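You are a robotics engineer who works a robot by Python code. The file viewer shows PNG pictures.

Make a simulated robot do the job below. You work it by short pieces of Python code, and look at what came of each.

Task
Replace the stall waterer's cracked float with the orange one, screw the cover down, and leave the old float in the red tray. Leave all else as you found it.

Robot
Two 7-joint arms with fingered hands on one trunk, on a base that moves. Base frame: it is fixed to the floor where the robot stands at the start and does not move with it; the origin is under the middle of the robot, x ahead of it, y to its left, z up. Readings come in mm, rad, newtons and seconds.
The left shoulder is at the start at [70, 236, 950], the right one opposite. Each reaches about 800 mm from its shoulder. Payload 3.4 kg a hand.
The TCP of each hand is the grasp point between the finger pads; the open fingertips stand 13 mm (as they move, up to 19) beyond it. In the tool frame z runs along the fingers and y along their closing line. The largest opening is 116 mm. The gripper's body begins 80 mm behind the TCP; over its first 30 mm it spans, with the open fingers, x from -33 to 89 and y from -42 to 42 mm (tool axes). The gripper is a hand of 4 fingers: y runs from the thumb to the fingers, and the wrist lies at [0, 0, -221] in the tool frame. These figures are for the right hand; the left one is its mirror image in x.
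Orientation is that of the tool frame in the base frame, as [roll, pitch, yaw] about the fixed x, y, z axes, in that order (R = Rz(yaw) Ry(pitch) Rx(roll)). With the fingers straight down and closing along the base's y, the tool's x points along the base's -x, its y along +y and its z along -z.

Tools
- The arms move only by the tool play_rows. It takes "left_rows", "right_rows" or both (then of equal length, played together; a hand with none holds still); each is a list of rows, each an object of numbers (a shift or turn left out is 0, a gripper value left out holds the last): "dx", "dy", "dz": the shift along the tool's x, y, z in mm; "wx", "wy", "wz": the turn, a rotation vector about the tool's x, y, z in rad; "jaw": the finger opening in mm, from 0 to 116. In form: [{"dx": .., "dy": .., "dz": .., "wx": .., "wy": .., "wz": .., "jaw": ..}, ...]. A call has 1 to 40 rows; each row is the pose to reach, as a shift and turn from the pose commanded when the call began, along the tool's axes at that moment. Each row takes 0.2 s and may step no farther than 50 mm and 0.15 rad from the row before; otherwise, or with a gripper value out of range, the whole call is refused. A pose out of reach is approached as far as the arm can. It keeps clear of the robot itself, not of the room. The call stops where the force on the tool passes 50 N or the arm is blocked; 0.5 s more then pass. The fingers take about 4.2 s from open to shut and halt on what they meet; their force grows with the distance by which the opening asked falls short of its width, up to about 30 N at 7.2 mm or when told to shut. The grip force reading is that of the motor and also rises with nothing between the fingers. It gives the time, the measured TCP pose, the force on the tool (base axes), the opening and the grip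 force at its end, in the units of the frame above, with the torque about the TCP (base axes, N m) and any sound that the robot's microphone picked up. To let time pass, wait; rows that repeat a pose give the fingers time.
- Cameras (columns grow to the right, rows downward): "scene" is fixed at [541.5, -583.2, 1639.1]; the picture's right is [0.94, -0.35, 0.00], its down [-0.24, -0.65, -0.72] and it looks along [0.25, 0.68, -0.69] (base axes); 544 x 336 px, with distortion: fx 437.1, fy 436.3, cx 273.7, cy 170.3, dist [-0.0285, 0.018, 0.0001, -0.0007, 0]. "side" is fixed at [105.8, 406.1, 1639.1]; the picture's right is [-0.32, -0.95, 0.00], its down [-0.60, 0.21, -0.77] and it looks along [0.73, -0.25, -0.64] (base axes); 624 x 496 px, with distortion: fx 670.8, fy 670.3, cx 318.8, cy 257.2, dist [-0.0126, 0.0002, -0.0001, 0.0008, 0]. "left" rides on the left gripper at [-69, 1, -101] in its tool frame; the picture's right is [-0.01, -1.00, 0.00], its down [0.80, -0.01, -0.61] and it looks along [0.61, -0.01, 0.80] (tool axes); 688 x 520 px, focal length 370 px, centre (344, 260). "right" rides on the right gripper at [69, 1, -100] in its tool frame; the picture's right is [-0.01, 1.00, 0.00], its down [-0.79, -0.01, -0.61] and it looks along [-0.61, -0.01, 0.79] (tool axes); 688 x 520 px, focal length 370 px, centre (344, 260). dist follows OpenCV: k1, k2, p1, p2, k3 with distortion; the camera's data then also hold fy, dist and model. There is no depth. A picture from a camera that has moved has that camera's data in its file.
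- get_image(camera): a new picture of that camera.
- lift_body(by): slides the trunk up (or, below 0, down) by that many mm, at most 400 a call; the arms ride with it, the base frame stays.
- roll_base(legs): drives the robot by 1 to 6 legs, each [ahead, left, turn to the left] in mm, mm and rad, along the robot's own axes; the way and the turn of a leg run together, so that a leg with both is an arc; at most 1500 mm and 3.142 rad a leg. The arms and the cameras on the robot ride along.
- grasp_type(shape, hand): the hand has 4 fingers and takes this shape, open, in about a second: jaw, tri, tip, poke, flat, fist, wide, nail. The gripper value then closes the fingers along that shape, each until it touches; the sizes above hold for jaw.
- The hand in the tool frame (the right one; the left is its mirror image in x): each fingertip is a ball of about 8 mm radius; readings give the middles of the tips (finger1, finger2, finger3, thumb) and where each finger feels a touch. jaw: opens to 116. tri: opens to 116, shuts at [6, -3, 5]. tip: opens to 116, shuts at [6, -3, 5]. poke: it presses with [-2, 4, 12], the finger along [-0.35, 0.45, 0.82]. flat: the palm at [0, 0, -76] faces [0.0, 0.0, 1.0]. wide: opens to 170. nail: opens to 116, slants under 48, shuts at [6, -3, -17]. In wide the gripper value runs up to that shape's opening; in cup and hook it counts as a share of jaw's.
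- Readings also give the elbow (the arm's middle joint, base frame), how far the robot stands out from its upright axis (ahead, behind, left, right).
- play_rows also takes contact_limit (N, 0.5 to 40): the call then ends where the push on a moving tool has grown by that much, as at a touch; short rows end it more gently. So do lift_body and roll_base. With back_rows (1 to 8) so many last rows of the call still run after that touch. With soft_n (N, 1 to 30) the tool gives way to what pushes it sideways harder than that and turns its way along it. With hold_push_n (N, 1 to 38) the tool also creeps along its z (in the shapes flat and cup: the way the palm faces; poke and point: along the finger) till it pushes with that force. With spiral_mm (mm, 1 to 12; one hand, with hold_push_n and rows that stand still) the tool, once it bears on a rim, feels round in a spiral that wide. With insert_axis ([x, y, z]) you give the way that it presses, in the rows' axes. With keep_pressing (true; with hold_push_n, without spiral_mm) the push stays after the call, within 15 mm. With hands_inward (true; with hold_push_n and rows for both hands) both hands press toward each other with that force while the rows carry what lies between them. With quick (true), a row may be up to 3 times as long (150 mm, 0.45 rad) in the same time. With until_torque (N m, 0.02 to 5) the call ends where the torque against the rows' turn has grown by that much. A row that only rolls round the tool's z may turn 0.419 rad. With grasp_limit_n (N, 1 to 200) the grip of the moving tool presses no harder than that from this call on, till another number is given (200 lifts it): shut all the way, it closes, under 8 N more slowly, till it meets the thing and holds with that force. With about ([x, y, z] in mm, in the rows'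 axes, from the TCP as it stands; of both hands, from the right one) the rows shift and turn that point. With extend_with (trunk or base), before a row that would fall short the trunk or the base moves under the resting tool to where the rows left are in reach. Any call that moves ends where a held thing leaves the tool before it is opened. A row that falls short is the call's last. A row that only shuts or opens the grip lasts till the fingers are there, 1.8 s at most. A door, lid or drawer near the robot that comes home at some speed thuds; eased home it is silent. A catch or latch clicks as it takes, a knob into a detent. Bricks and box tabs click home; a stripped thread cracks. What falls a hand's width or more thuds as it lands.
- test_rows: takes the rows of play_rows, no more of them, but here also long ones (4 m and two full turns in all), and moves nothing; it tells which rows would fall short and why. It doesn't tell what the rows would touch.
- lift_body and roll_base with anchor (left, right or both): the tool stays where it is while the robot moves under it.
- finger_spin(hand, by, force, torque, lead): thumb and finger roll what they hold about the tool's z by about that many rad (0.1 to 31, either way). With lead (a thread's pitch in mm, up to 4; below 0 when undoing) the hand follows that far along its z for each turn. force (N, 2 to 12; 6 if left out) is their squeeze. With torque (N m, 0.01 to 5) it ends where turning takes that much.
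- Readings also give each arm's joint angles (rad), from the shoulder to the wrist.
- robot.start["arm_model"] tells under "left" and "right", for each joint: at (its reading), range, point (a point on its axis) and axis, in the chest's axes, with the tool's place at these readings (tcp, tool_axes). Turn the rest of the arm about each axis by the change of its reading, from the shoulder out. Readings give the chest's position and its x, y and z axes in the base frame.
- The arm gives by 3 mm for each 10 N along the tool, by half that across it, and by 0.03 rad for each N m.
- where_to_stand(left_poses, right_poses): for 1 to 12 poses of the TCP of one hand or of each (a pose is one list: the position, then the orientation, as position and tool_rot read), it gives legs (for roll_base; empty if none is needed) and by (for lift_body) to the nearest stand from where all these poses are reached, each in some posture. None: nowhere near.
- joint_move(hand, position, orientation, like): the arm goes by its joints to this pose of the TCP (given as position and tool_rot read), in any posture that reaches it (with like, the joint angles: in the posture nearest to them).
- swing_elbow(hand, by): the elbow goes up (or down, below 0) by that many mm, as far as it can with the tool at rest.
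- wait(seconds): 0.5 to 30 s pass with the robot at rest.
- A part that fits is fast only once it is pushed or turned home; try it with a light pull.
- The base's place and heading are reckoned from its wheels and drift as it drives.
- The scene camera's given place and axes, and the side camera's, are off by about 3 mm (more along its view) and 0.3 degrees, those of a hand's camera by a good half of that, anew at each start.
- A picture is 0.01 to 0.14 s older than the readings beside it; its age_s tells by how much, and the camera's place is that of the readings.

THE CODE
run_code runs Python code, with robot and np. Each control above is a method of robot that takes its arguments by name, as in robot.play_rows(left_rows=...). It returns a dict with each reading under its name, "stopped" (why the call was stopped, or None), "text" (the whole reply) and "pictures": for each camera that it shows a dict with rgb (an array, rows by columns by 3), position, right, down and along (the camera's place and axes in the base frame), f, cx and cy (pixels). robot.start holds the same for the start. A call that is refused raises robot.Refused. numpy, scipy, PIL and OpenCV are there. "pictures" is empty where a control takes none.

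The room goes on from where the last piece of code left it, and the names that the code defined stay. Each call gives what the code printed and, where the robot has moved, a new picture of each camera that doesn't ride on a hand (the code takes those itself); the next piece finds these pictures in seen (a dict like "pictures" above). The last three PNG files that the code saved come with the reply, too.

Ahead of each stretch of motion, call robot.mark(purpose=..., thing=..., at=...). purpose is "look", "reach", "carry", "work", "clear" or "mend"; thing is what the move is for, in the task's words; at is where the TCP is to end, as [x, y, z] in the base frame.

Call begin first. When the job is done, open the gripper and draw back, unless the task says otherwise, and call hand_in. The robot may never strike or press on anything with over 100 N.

Request:
begin()

```text
The code runs in /workdir/runs/start0.
t: 0.0
left_position: [337.7, 327.3, 1090.4]
left_tool_rot: [-3.14, -0.004, -3.141]
left_wrist_force: [-0.6, -0.5, -0.4]
left_wrist_torque: [0.03, -0.03, -0.01]
left_opening: 116.1
left_grip_force: 0.2
left_shape: jaw
left_fingertips: [[-19.2, 65.7, 4.3], [19.0, 66.3, 5.2], [18.2, -66.6, 4.8], [-18.9, -65.9, 4.6]]
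left_joint angles: [0.056, 2.402, 0.531, 1.518, -0.656, 2.011, -1.189]
left_elbow: [84.2, 410.2, 1162.3]
right_position: [348.0, -3.6, 1032.4]
right_tool_rot: [-3.14, -0.001, 3.141]
right_wrist_force: [-0.5, 0.0, 0.3]
right_wrist_torque: [-0.01, -0.01, -0.01]
right_opening: 115.9
right_grip_force: 0.0
right_shape: jaw
right_fingertips: [[18.0, 65.7, 4.8], [-19.2, 65.9, 5.3], [-18.7, -66.2, 5.4], [18.8, -65.6, 4.2]]
right_joint angles: [2.169, 0.211, -1.272, 1.44, 2.155, -2.011, -0.117]
right_elbow: [290.0, -265.9, 1108.9]
trunk travel left (down, up): [-456.0, 484.0]
robot x, y, heading: [1.8, 1.6, 0.0]
stands out: [433.0, 263.0, 486.0, 334.0]
chest position: [1.8, 0.9, 950.6]
chest axes: [[1.0, 0.0, -0.002], [0.0, 1.0, -0.0011], [0.002, 0.0011, 1.0]]
at 0 s; pictures: scene, side
```

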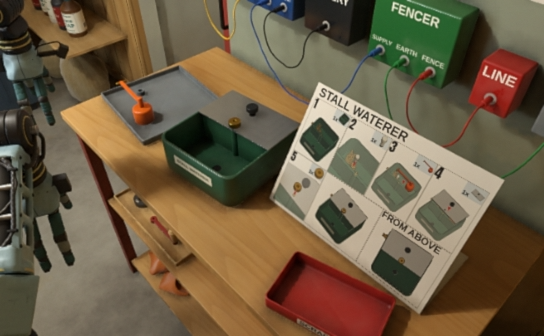

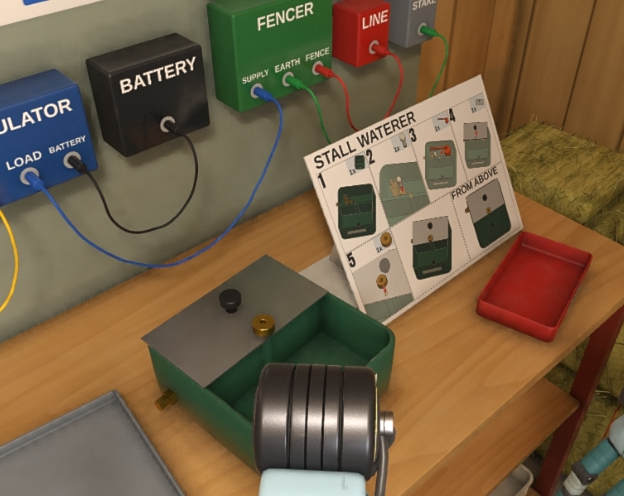

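```python
from PIL import Image
import cv2
print(robot.start.keys())
print(robot.start['arm_model'])
def sv(p,name,s=2,box=None):
    im=Image.fromarray(p['rgb'] if isinstance(p,dict) else p)
    if box: im=im.crop(box)
    im=im.resize((int(im.width*s),int(im.height*s)),Image.LANCZOS); im.save(name)
P=robot.start['pictures']
for k in P: print(k,{a:b for a,b in P[k].items() if a!='rgb'})
sv(P['scene'],'a.png',3)
sv(P['side'],'b.png',5,(290,60,540,330))
L=robot.get_image(camera='left'); R=robot.get_image(camera='right')
print(L.keys())
sv(np.hstack([L['pictures']['left']['rgb'],R['pictures']['right']['rgb']]),'c.png',1.3)
```

```text
dict_keys(['stopped', 'text', 't', 'left_position', 'left_tool_rot', 'left_wrist_force', 'left_wrist_torque', 'left_opening', 'left_grip_force', 'left_shape', 'left_fingertips', 'left_joint angles', 'left_elbow', 'right_position', 'right_tool_rot', 'right_wrist_force', 'right_wrist_torque', 'right_opening', 'right_grip_force', 'right_shape', 'right_fingertips', 'right_joint angles', 'right_elbow', 'trunk travel left (down, up)', 'robot x, y, heading', 'stands out', 'chest position', 'chest axes', 'pictures', 'arm_model'])
{'left': {'at': [0.05672, 2.4021, 0.52988, 1.51844, -0.65694, 2.01114, -1.1877], 'range': [[-1.15192, 2.96706], [-0.40143, 2.56563], [-2.56563, 2.56563], [0.03491, 2.51327], [-2.86234, 2.86234], [-2.00713, 2.00713], [-3.00197, 3.00197]], 'point': [[68.1, 168.2, 0.4], [68.1, 235.1, 0.5], [64.6, 290.3, 61.0], [80.4, 408.5, 213.6], [159.3, 395.5, 275.7], [332.3, 325.7, 364.1], [332.4, 325.8, 309.1]], 'axis': [[0.0, -1.0, -0.0011], [0.9983, -0.0001, 0.0586], [0.0433, -0.6731, -0.7382], [0.5386, 0.6381, -0.5502], [-0.838, 0.338, -0.4283], [0.3732, 0.9278, 0.002], [-0.0029, -0.001, 1.0]], 'slides': [False, False, False, False, False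, False, False], 'tcp': [332.9, 325.9, 142.7], 'tool_axes': [[-1.0, -0.0006, -0.0029], [-0.0006, 1.0, 0.001], [0.0029, 0.001, -1.0]]}, 'right': {'at': [2.16979, 0.21206, -1.27287, 1.43937, 2.15513, -2.00992, -0.11729], 'range': [[-1.15192, 2.96706], [-0.40143, 2.56563], [-2.56563, 2.56563], [0.03491, 2.51327], [-2.86234, 2.86234], [-2.00713, 2.00713], [-3.00197, 3.00197]], 'point': [[68.1, -170.2, 0.0], [68.1, -237.1, 0.0], [134.3, -254.4, 45.3], [288.7, -268.0, 161.3], [321.8, -190.3, 217.1], [343.6, -4.8, 305.0], [343.7, -4.8, 250.0]], 'axis': [[0.0, -1.0, -0.0011], [0.5654, 0.0009, -0.8248], [0.8063, -0.211, 0.5526], [-0.5915, -0.2878, 0.7532], [0.1055, 0.8985, 0.4262], [0.993, -0.1178, 0.0025], [0.0026, 0.0009, -1.0]], 'slides': [False, False, False, False, False, False, False], 'tcp': [344.2, -4.7, 83.6], 'tool_axes': [[-1.0, 0.0008, -0.0026], [0.0008, 1.0, 0.0009], [0.0026, 0.0009, -1.0]]}}
scene {'position': array([ 541.5, -583.2, 1639.1]), 'right': array([ 0.9377, -0.3475,  0.    ]), 'down': array([-0.2402, -0.6481, -0.7227]), 'along': array([ 0.2511,  0.6777, -0.6912]), 'f': 437.1, 'cx': 273.7, 'cy': 170.3, 'fy': 436.3, 'dist': array([-0.0285,  0.018 ,  0.0001, -0.0007,  0.    ]), 'model': 'radial', 'age_s': 0.098}
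right {'position': array([ 2.8030e+02, -1.0000e+00,  1.1331e+03]), 'right': array([ 0.0105,  1.    , -0.0035]), 'down': array([ 0.7956, -0.0063,  0.6057]), 'along': array([ 0.6057, -0.0092, -0.7957]), 'f': 370.3, 'cx': 344.0, 'cy': 260.0, 'age_s': 0.099}
left {'position': array([ 406.1,  329. , 1191.7]), 'right': array([ 1.e-02, -1.e+00,  4.e-04]), 'down': array([-0.7943, -0.0077,  0.6075]), 'along': array([-0.6074, -0.0064, -0.7944]), 'f': 370.3, 'cx': 344.0, 'cy': 260.0, 'age_s': 0.113}
side {'position': array([ 105.8,  406.1, 1639.1]), 'right': array([-0.322 , -0.9468,  0.    ]), 'down': array([-0.6037,  0.2053, -0.7703]), 'along': array([ 0.7293, -0.248 , -0.6377]), 'f': 670.8, 'cx': 318.8, 'cy': 257.2, 'fy': 670.3, 'dist': array([-0.0126,  0.0002, -0.0001,  0.0008,  0.    ]), 'model': 'radial', 'age_s': 0.119}
dict_keys(['stopped', 'text', 'taken', 'pictures'])
at 0 s; pictures: a.png, b.png, c.png
```

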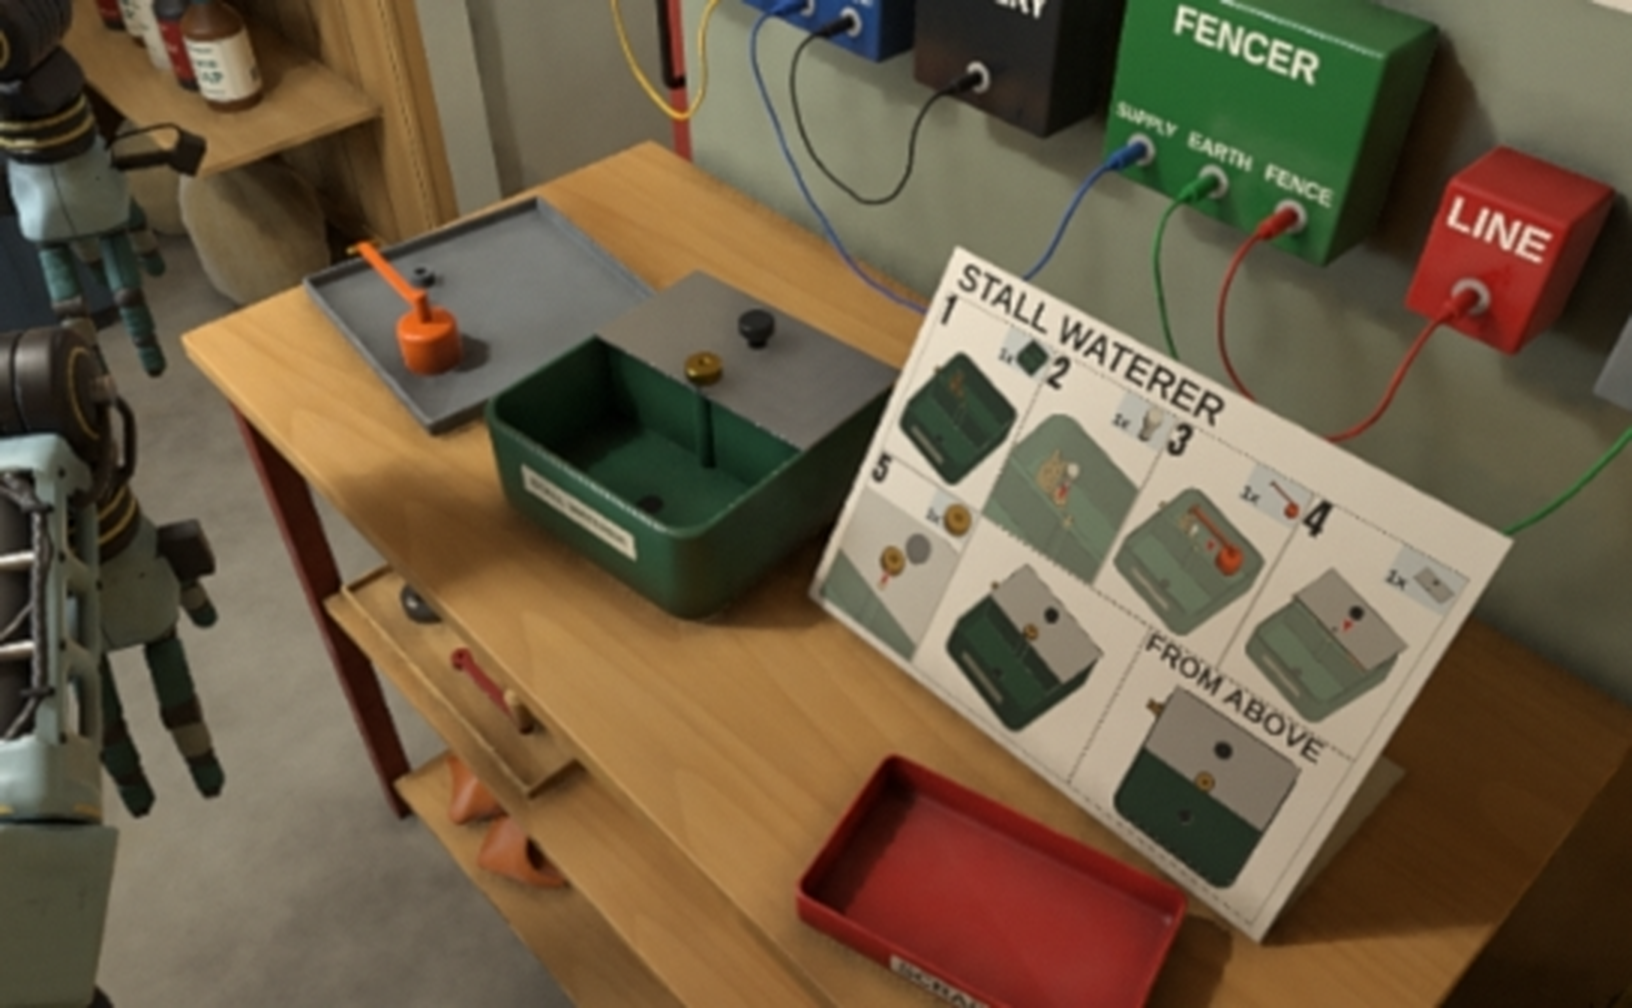

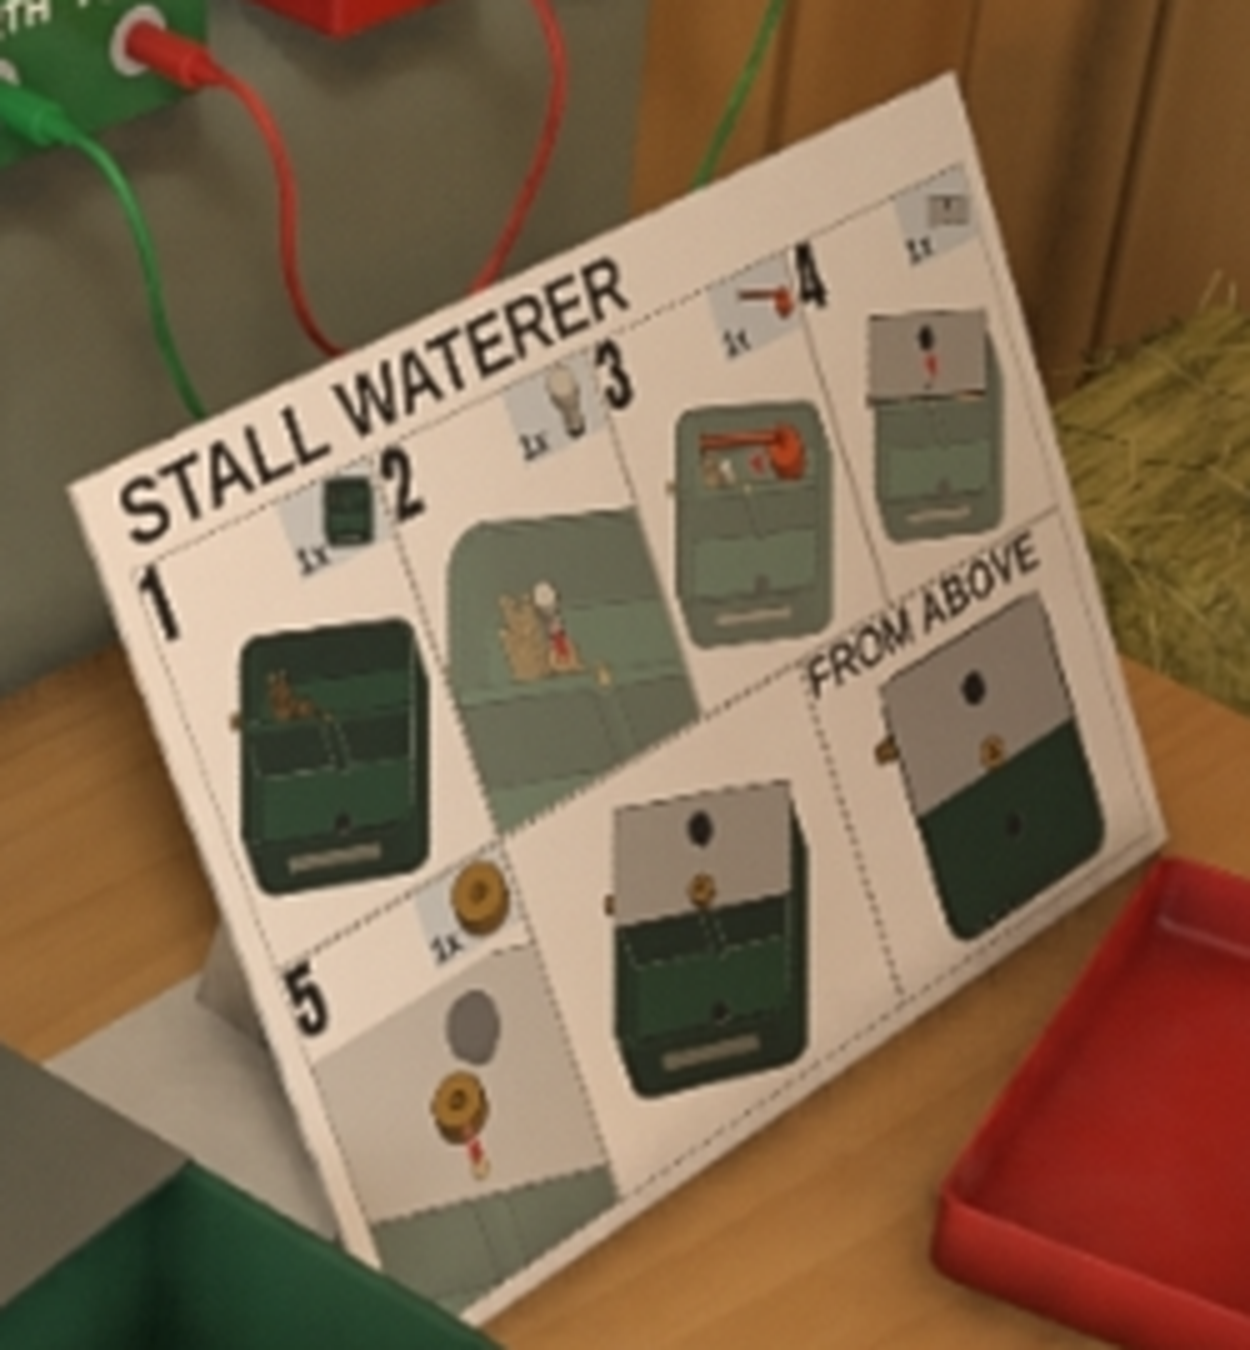

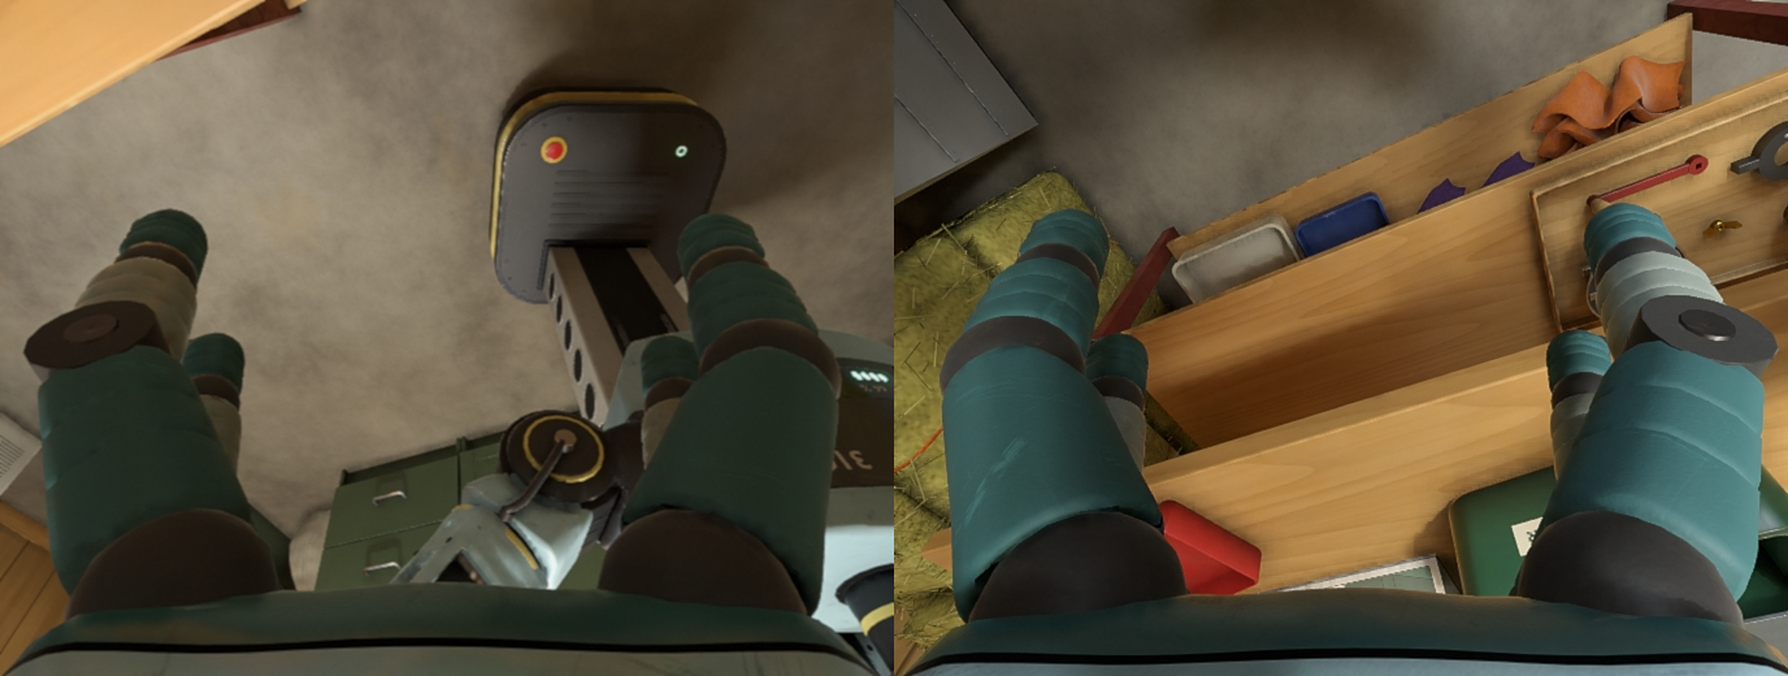

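```python
from scipy.spatial.transform import Rotation as Rot
from PIL import ImageDraw
def ray(c,u,v):
    if 'dist' in c:
        K=np.array([[c['f'],0,c['cx']],[0,c.get('fy',c['f']),c['cy']],[0,0,1]])
        x,y=cv2.undistortPoints(np.array([[[u,v]]],float),K,np.array(c['dist'],float))[0,0]
    else: x,y=(u-c['cx'])/c['f'],(v-c['cy'])/c['f']
    d=np.array(c['right'])*x+np.array(c['down'])*y+np.array(c['along'])
    return np.array(c['position'],float),d/np.linalg.norm(d)
def proj(c,p):
    q=np.array(p,float)-c['position']; z=q@c['along']; x=q@c['right']/z; y=q@c['down']/z
    if 'dist' in c:
        k1,k2,p1,p2,k3=c['dist']; r=x*x+y*y; s=1+k1*r+k2*r*r+k3*r**3
        x,y=x*s+2*p1*x*y+p2*(r+2*x*x), y*s+p1*(r+2*y*y)+2*p2*x*y
    return np.array([c['cx']+c['f']*x,c['cy']+c.get('fy',c['f'])*y])
def onz(c,u,v,z):
    o,d=ray(c,u,v); return o+d*(z-o[2])/d[2]
def tri(*obs):
    A=np.zeros((3,3));b=np.zeros(3);rs=[]
    for c,u,v in obs:
        o,d=ray(c,u,v);M=np.eye(3)-np.outer(d,d);A+=M;b+=M@o;rs.append((o,M))
    p=np.linalg.solve(A,b)
    return p,[round(float(np.linalg.norm(M@(p-o))),1) for o,M in rs]
def zoom(p,name,box,s,step=10):
    im=Image.fromarray(p['rgb'] if isinstance(p,dict) else p).crop(box)
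    im=im.resize((im.width*s,im.height*s),Image.BICUBIC); d=ImageDraw.Draw(im)
    for u in range((box[0]//step+1)*step,box[2],step):
        x=(u-box[0]+.5)*s; d.line([x,0,x,8],fill='cyan'); d.text((x+2,8),str(u),fill='cyan')
    for v in range((box[1]//step+1)*step,box[3],step):
        y=(v-box[1]+.5)*s; d.line([0,y,8,y],fill='cyan'); d.text((10,y-5),str(v),fill='cyan')
    im.save(name)
np.set_printoptions(precision=2,suppress=True)
zoom(P['scene'],'a.png',(90,55,310,215),6)
zoom(P['side'],'b.png',(130,240,410,420),5)
```

```text
at 0 s; pictures: a.png, b.png
```

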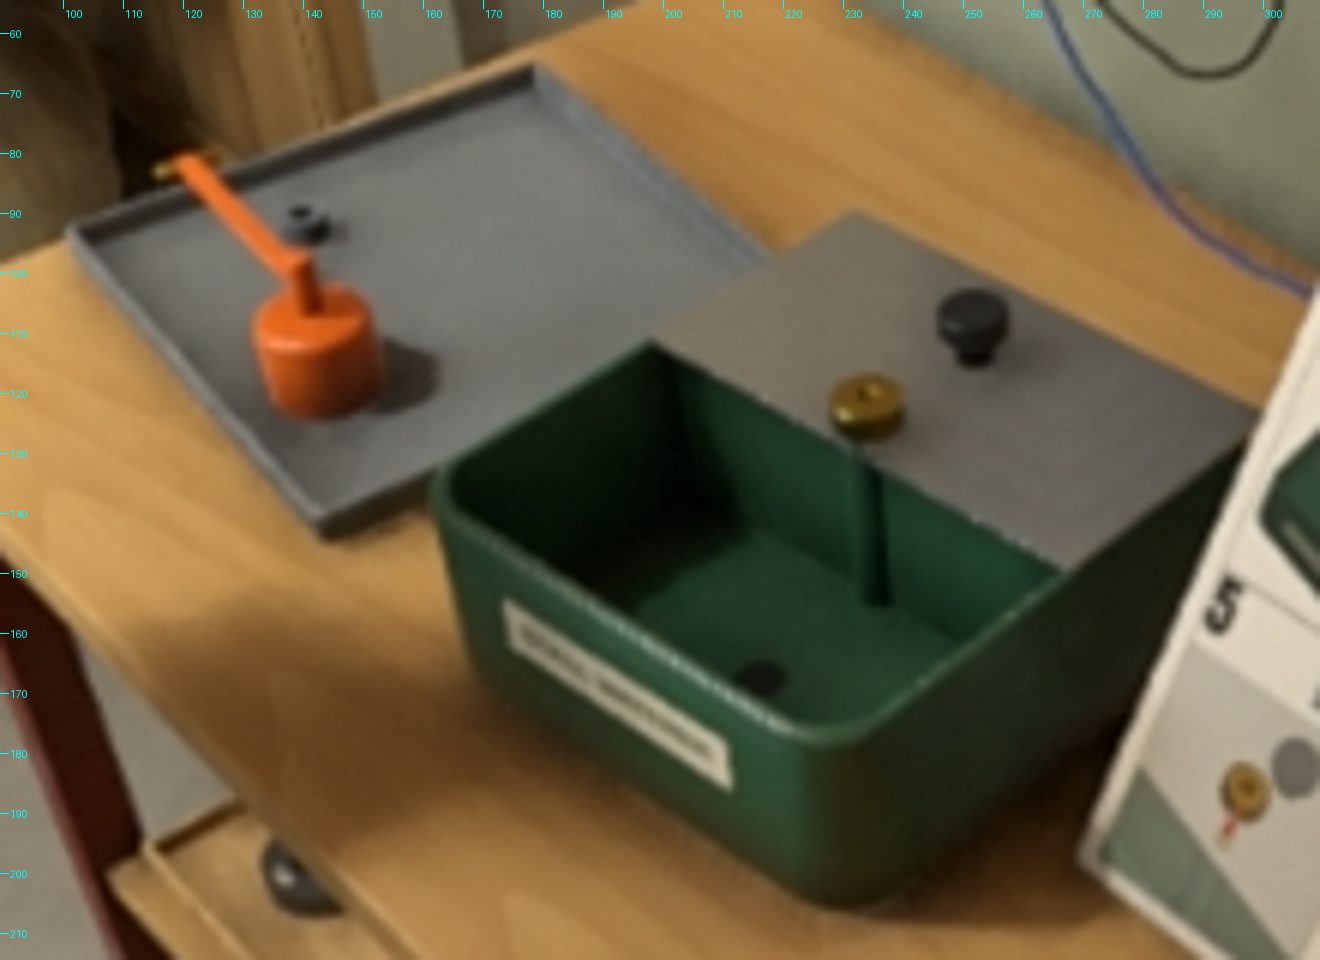

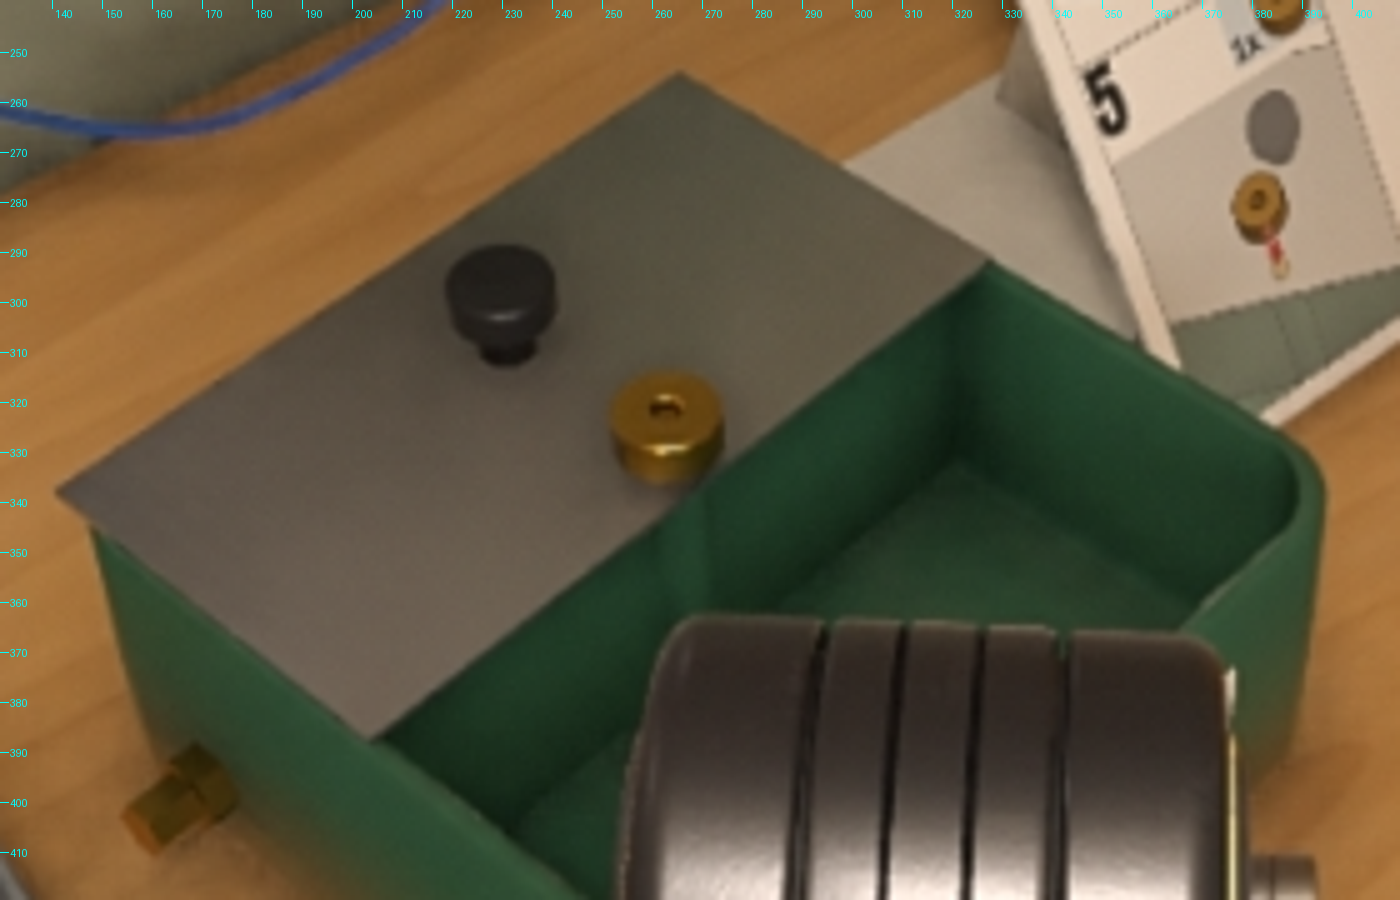

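```python
S,D=P['scene'],P['side']
def s_(x,y): return (S,90+x/6-.5,55+y/6-.5)
def d_(x,y): return (D,130+x/5-.5,240+y/5-.5)
pts={'nut':(s_(868,394),d_(666,408)),'knob':(s_(973,311),d_(501,280)),
'cBL':(s_(856,209),d_(54,491)),'cFL':(s_(650,339),d_(368,742)),'cFR':(s_(1066,573),d_(990,261)),'cBR':(s_(1262,412),d_(680,70)),
'trayfarR':((S,226,103),(D,114,391)),
'redBL':((S,893/3-.5,757/3-.5),(D,290+940/5-.5,60+1190/5-.5)),
'redBR':((S,1187/3-.5,900/3-.5),(D,290+1167/5-.5,60+860/5-.5)),
'redFL':((S,798/3-.5,887/3-.5),(D,554,333)),
'sheetBL':((S,810/3,595/3),(D,290+415/5,60+1345/5)),
'sheetTL':((S,957/3,246/3),(D,290+68/5,60+484/5)),
'sheetTR':((S,1512/3,540/3),(D,290+952/5,60+70/5)),
'sheetBR':((S,1261/3,941/3),(D,290+1168/5,60+840/5)),
}
W={}
for k,v in pts.items():
    W[k],e=tri(*v);print(k,W[k],e)
```

```text
nut [752.53 267.59 979.64] [0.9, 0.9]
knob [809.61 300.09 986.51] [1.6, 1.6]
cBL [794.78 432.72 959.57] [1.4, 1.4]
cFL [681.25 367.45 957.81] [1.0, 1.0]
cFR [799.73 155.42 959.55] [1.8, 1.8]
cBR [911.   220.43 963.54] [2.3, 2.3]
trayfarR [784.77 485.76 879.24] [0.3, 0.3]
redBL [775.74 -95.67 892.58] [2.6, 2.6]
redBR [ 907.55 -262.27  891.76] [1.8, 1.8]
redFL [ 675.85 -169.4   889.73] [3.2, 3.2]
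sheetBL [781.36  83.69 872.44] [3.4, 3.4]
sheetTL [ 920.06  152.   1122.8 ] [1.8, 1.8]
sheetTR [1085.03 -233.57 1124.97] [2.2, 2.2]
sheetBR [ 948.7  -294.56  864.01] [0.3, 0.3]
at 0 s; pictures: none, as the robot has not moved
```

```python
def ortho(c,z,x0,x1,y0,y1,res=1.0):
    xs=np.arange(x1,x0,-res); ys=np.arange(y1,y0,-res)
    X,Y=np.meshgrid(xs,ys,indexing='ij')
    q=np.stack([X,Y,np.full_like(X,z)],-1).reshape(-1,3)
    uv=proj(c,q).T.reshape(*X.shape,2).astype(np.float32)
    return cv2.remap(c['rgb'],uv[...,0],uv[...,1],cv2.INTER_CUBIC)
def orthog(c,z,x0,x1,y0,y1,res=1.0,step=100):
    im=Image.fromarray(ortho(c,z,x0,x1,y0,y1,res)); d=ImageDraw.Draw(im,'RGBA')
    for x in range(int(np.ceil(x0/step))*step,int(x1),step):
        r=(x1-x)/res; d.line([0,r,im.width,r],fill=(0,255,255,70)); d.text((2,r),str(x),fill='cyan')
    for y in range(int(np.ceil(y0/step))*step,int(y1),step):
        r=(y1-y)/res; d.line([r,0,r,im.height],fill=(0,255,255,70)); d.text((r+2,2),str(y),fill='cyan')
    return im
orthog(S,865,300,1300,-600,950,1.0).save('a.png')
orthog(D,865,300,1300,-600,950,1.0).save('b.png')
```

```text
at 0 s; pictures: a.png, b.png
```

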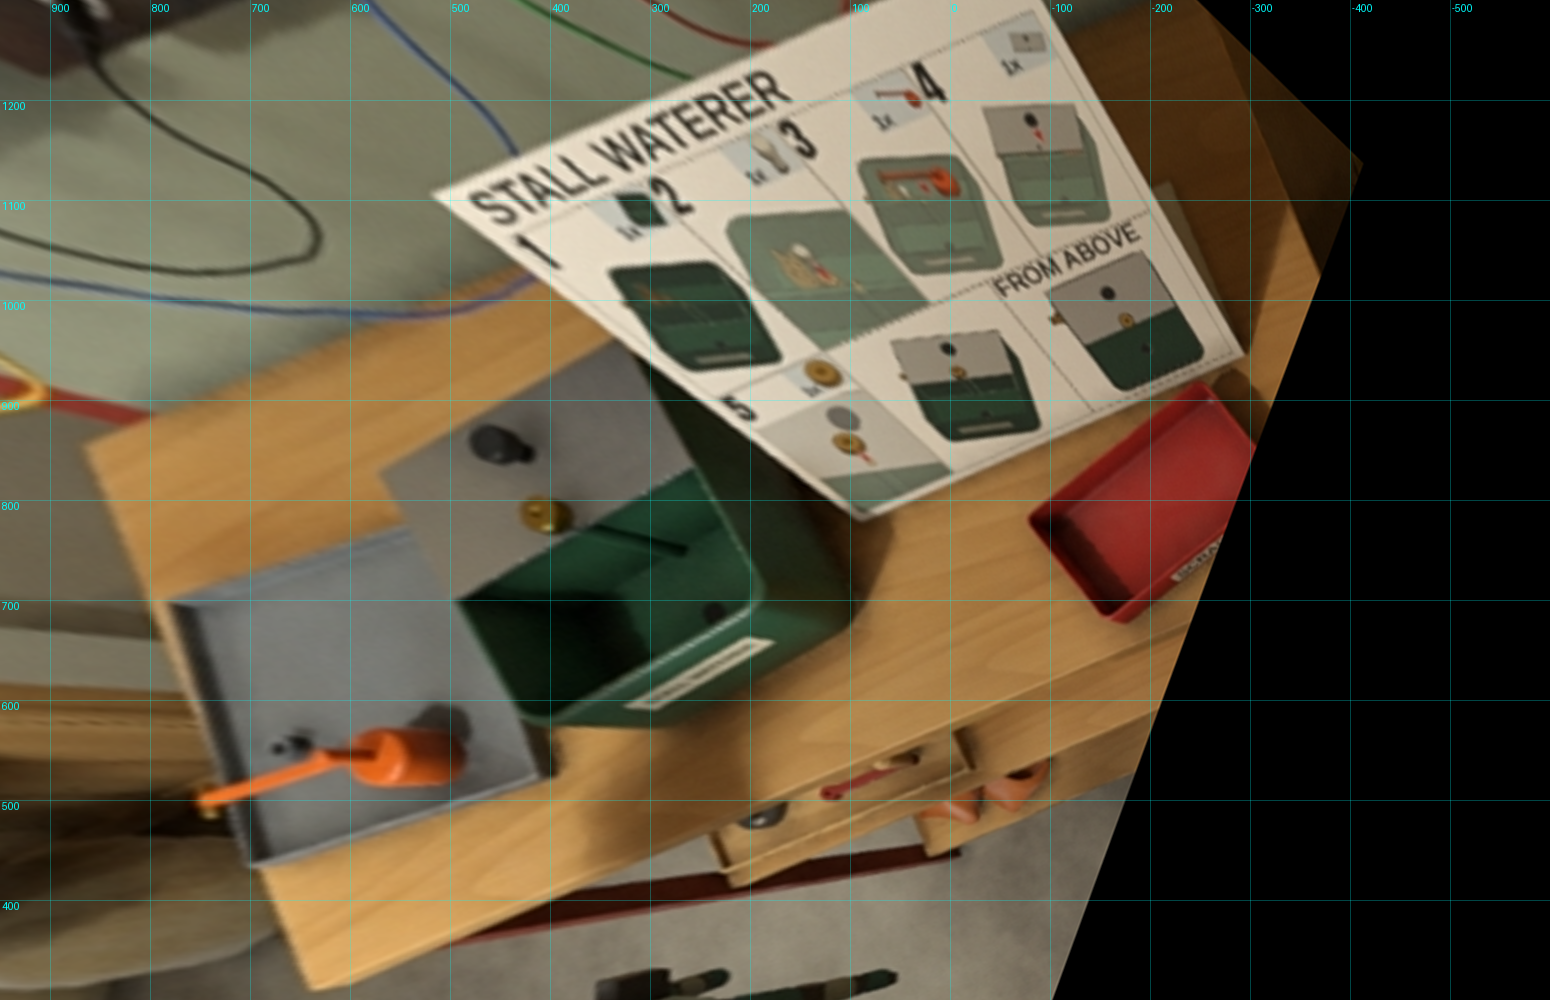

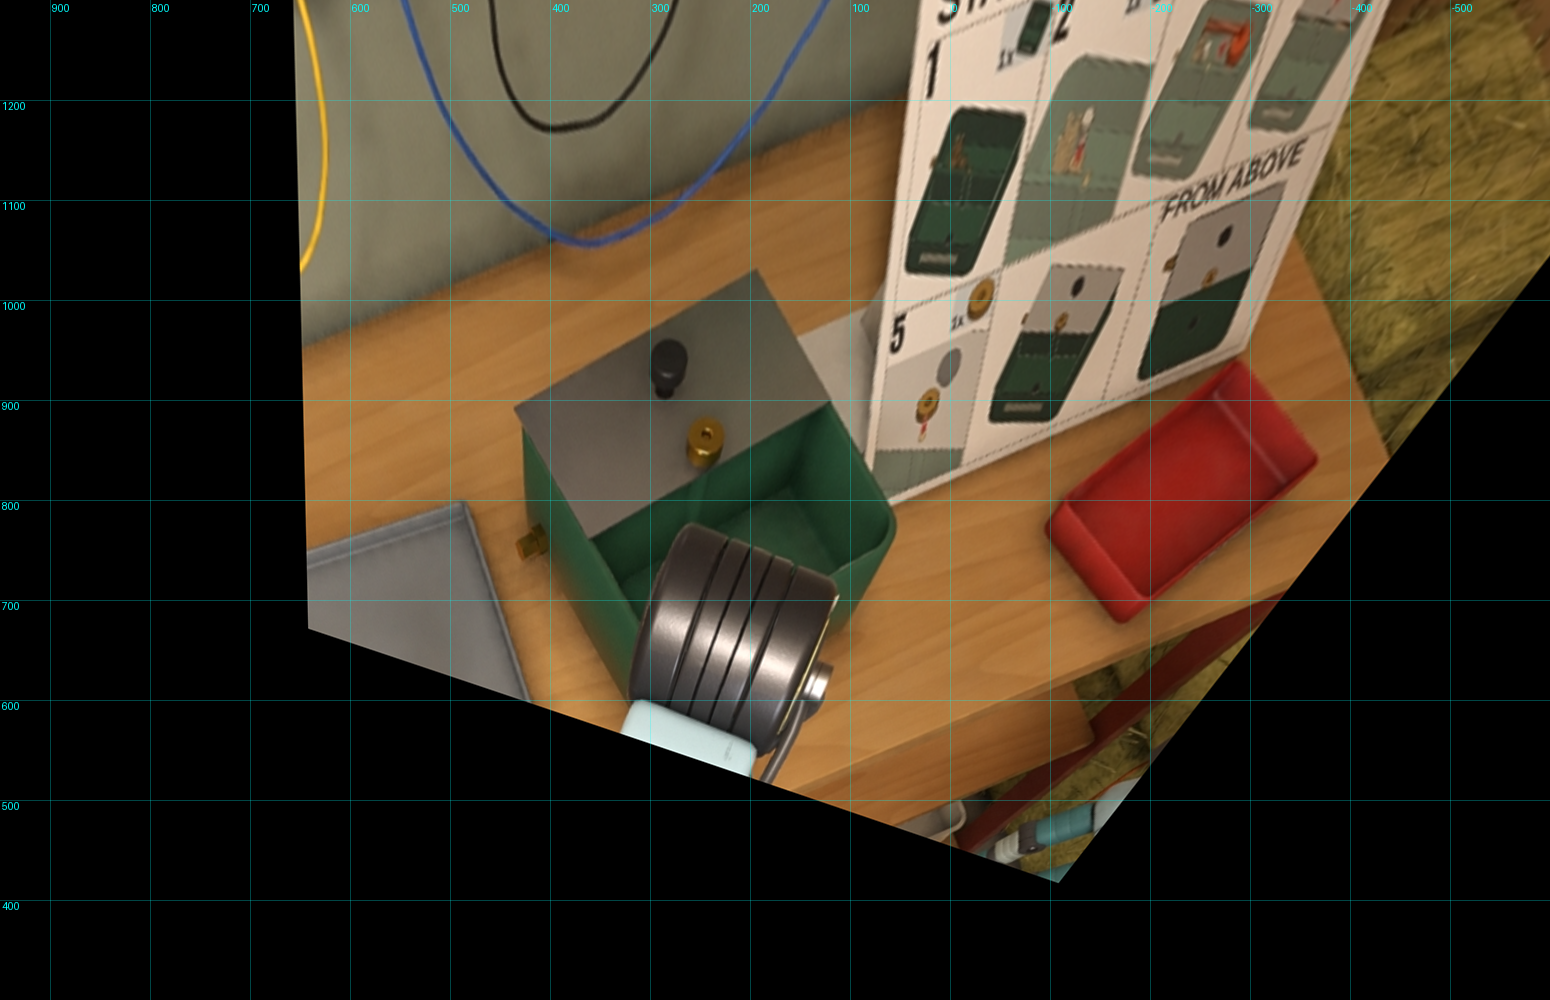

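```python
Lc,Rc=P['left'],P['right']
zoom(Rc,'a.png',(0,0,688,520),2,50)
zoom(Lc,'b.png',(330,40,620,300),4,20)
o=W['sheetTL'];ex=W['sheetTR']-o;ey=W['sheetBL']-o
ims=[]
for c in (S,D):
    U,V=np.meshgrid(np.linspace(0,1,1000),np.linspace(0,1,700))
    q=(o+U[...,None]*ex+V[...,None]*ey).reshape(-1,3)
    uv=proj(c,q).T.reshape(700,1000,2).astype(np.float32)
    ims.append(cv2.remap(c['rgb'],uv[...,0],uv[...,1],cv2.INTER_CUBIC))
Image.fromarray(np.vstack(ims)).save('c.png')
```

```text
at 0 s; pictures: a.png, b.png, c.png
```

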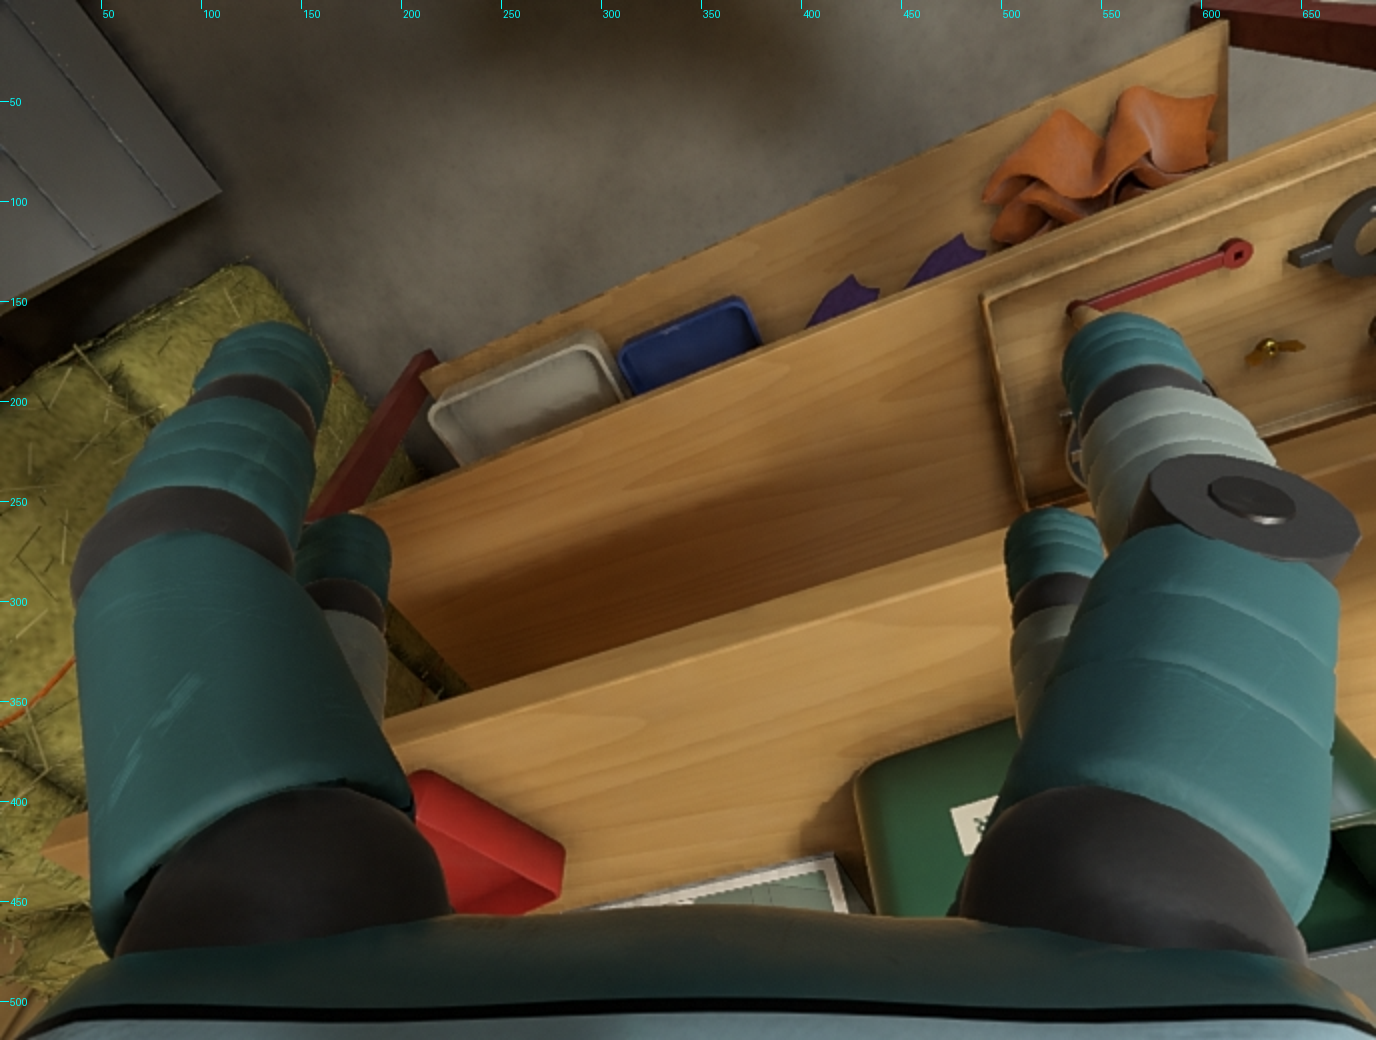

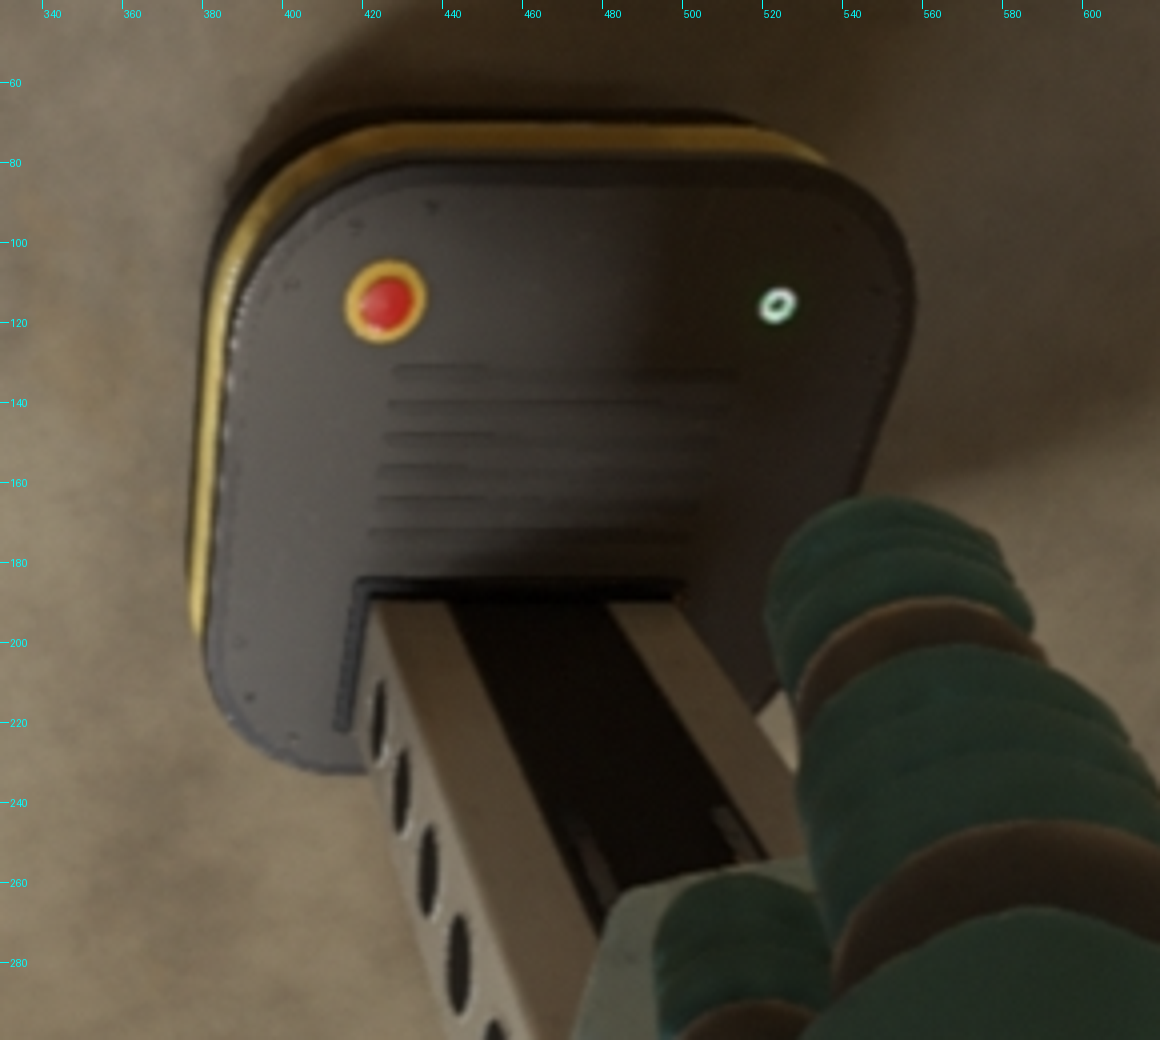

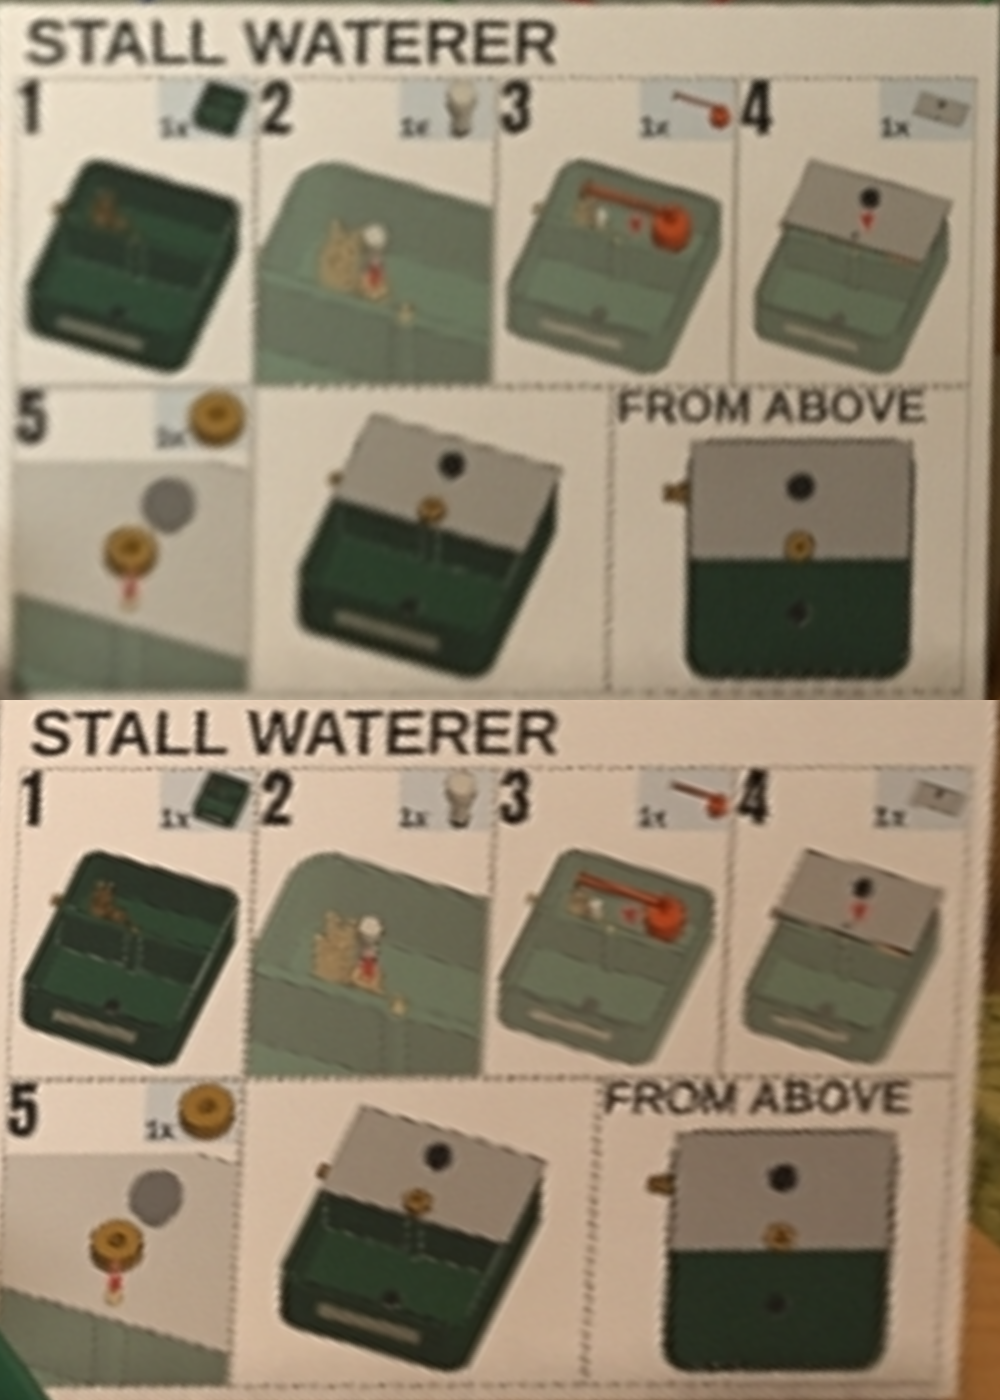

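```python
th=np.radians(22.7); A=np.array([np.cos(th),np.sin(th),0]); Lf=np.array([-np.sin(th),np.cos(th),0])
def al(p): return np.array([p@A,p@Lf,p[2]])
for n,ob in {'lowshelf corner':((S,395/3,780/3),(Rc,613,11)),'woodtray corner':((S,530/3,795/3),(Rc,490,148)),'crank eye':((S,462/3,660/3),(Rc,619,127))}.items():
    p,e=tri(*ob);print(n,p,al(p),e)
print('leg foot',al(onz(Rc,595,3,0)),al(onz(Rc,213,175,0)),al(onz(S,403/3,817/3,0)))
for z in (180,220,260): print('low edge',al(onz(Rc,400,104,z)),al(onz(Rc,211,187,z)))
for z in (560,600,640): print('mid edge',al(onz(Rc,400,166,z)),al(onz(Rc,180,254,z)),al(onz(S,327/3,601/3,z)))
for z in (860,865,870):print('top edge',al(onz(Rc,350,326,z)),al(onz(S,181/3,338/3,z)))
for z in (50,100,150,200,250): print('base front',onz(Lc,470,70,z),onz(Lc,470,84,z),onz(Lc,379,150,z))
print('float base',onz(S,143,117,868),'float top',onz(S,141,107,913), 'holder',onz(S,141,93,868))
```

```text
lowshelf corner [349.13 621.56  96.17] [561.95 438.68  96.17] [2.2, 2.2]
woodtray corner [528.08 258.72 475.54] [587.02  34.89 475.54] [0.2, 0.2]
crank eye [491.8  473.95 472.94] [636.6  247.45 472.94] [2.7, 2.7]
leg foot [551.75 446.52   0.  ] [ 558.46 -710.36    0.  ] [557.59 448.89   0.  ]
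low edge [536.38 -83.29 180.  ] [ 538.69 -641.47  180.  ]
low edge [524.71 -84.37 220.  ] [ 526.91 -619.12  220.  ]
low edge [513.03 -85.46 260.  ] [ 515.14 -596.78  260.  ]
mid edge [ 517.22 -123.52  560.  ] [ 520.65 -568.12  560.  ] [542.93 347.02 560.  ]
mid edge [ 499.14 -122.51  600.  ] [ 502.34 -536.08  600.  ] [532.98 306.46 600.  ]
mid edge [ 481.06 -121.51  640.  ] [ 484.02 -504.05  640.  ] [523.02 265.91 640.  ]
top edge [ 532.98 -221.5   860.  ] [532.62 470.73 860.  ]
top edge [ 527.95 -219.45  865.  ] [530.96 462.91 865.  ]
top edge [ 522.92 -217.39  870.  ] [529.3 455.1 870. ]
base front [203.31 -24.79  50.  ] [167.35 -32.6   50.  ] [-27.83 213.49  50.  ]
base front [212.19  -9.29 100.  ] [177.81 -16.76 100.  ] [ -8.82 218.54 100.  ]
base front [221.07   6.2  150.  ] [188.26  -0.92 150.  ] [ 10.18 223.6  150.  ]
base front [229.95  21.7  200.  ] [198.72  14.91 200.  ] [ 29.18 228.66 200.  ]
base front [238.83  37.19 250.  ] [209.17  30.75 250.  ] [ 48.19 233.72 250.  ]
float base [540.89 518.64 868.  ] float top [542.36 504.25 913.  ] holder [552.96 648.08 868.  ]
at 0 s; pictures: none, as the robot has not moved
```

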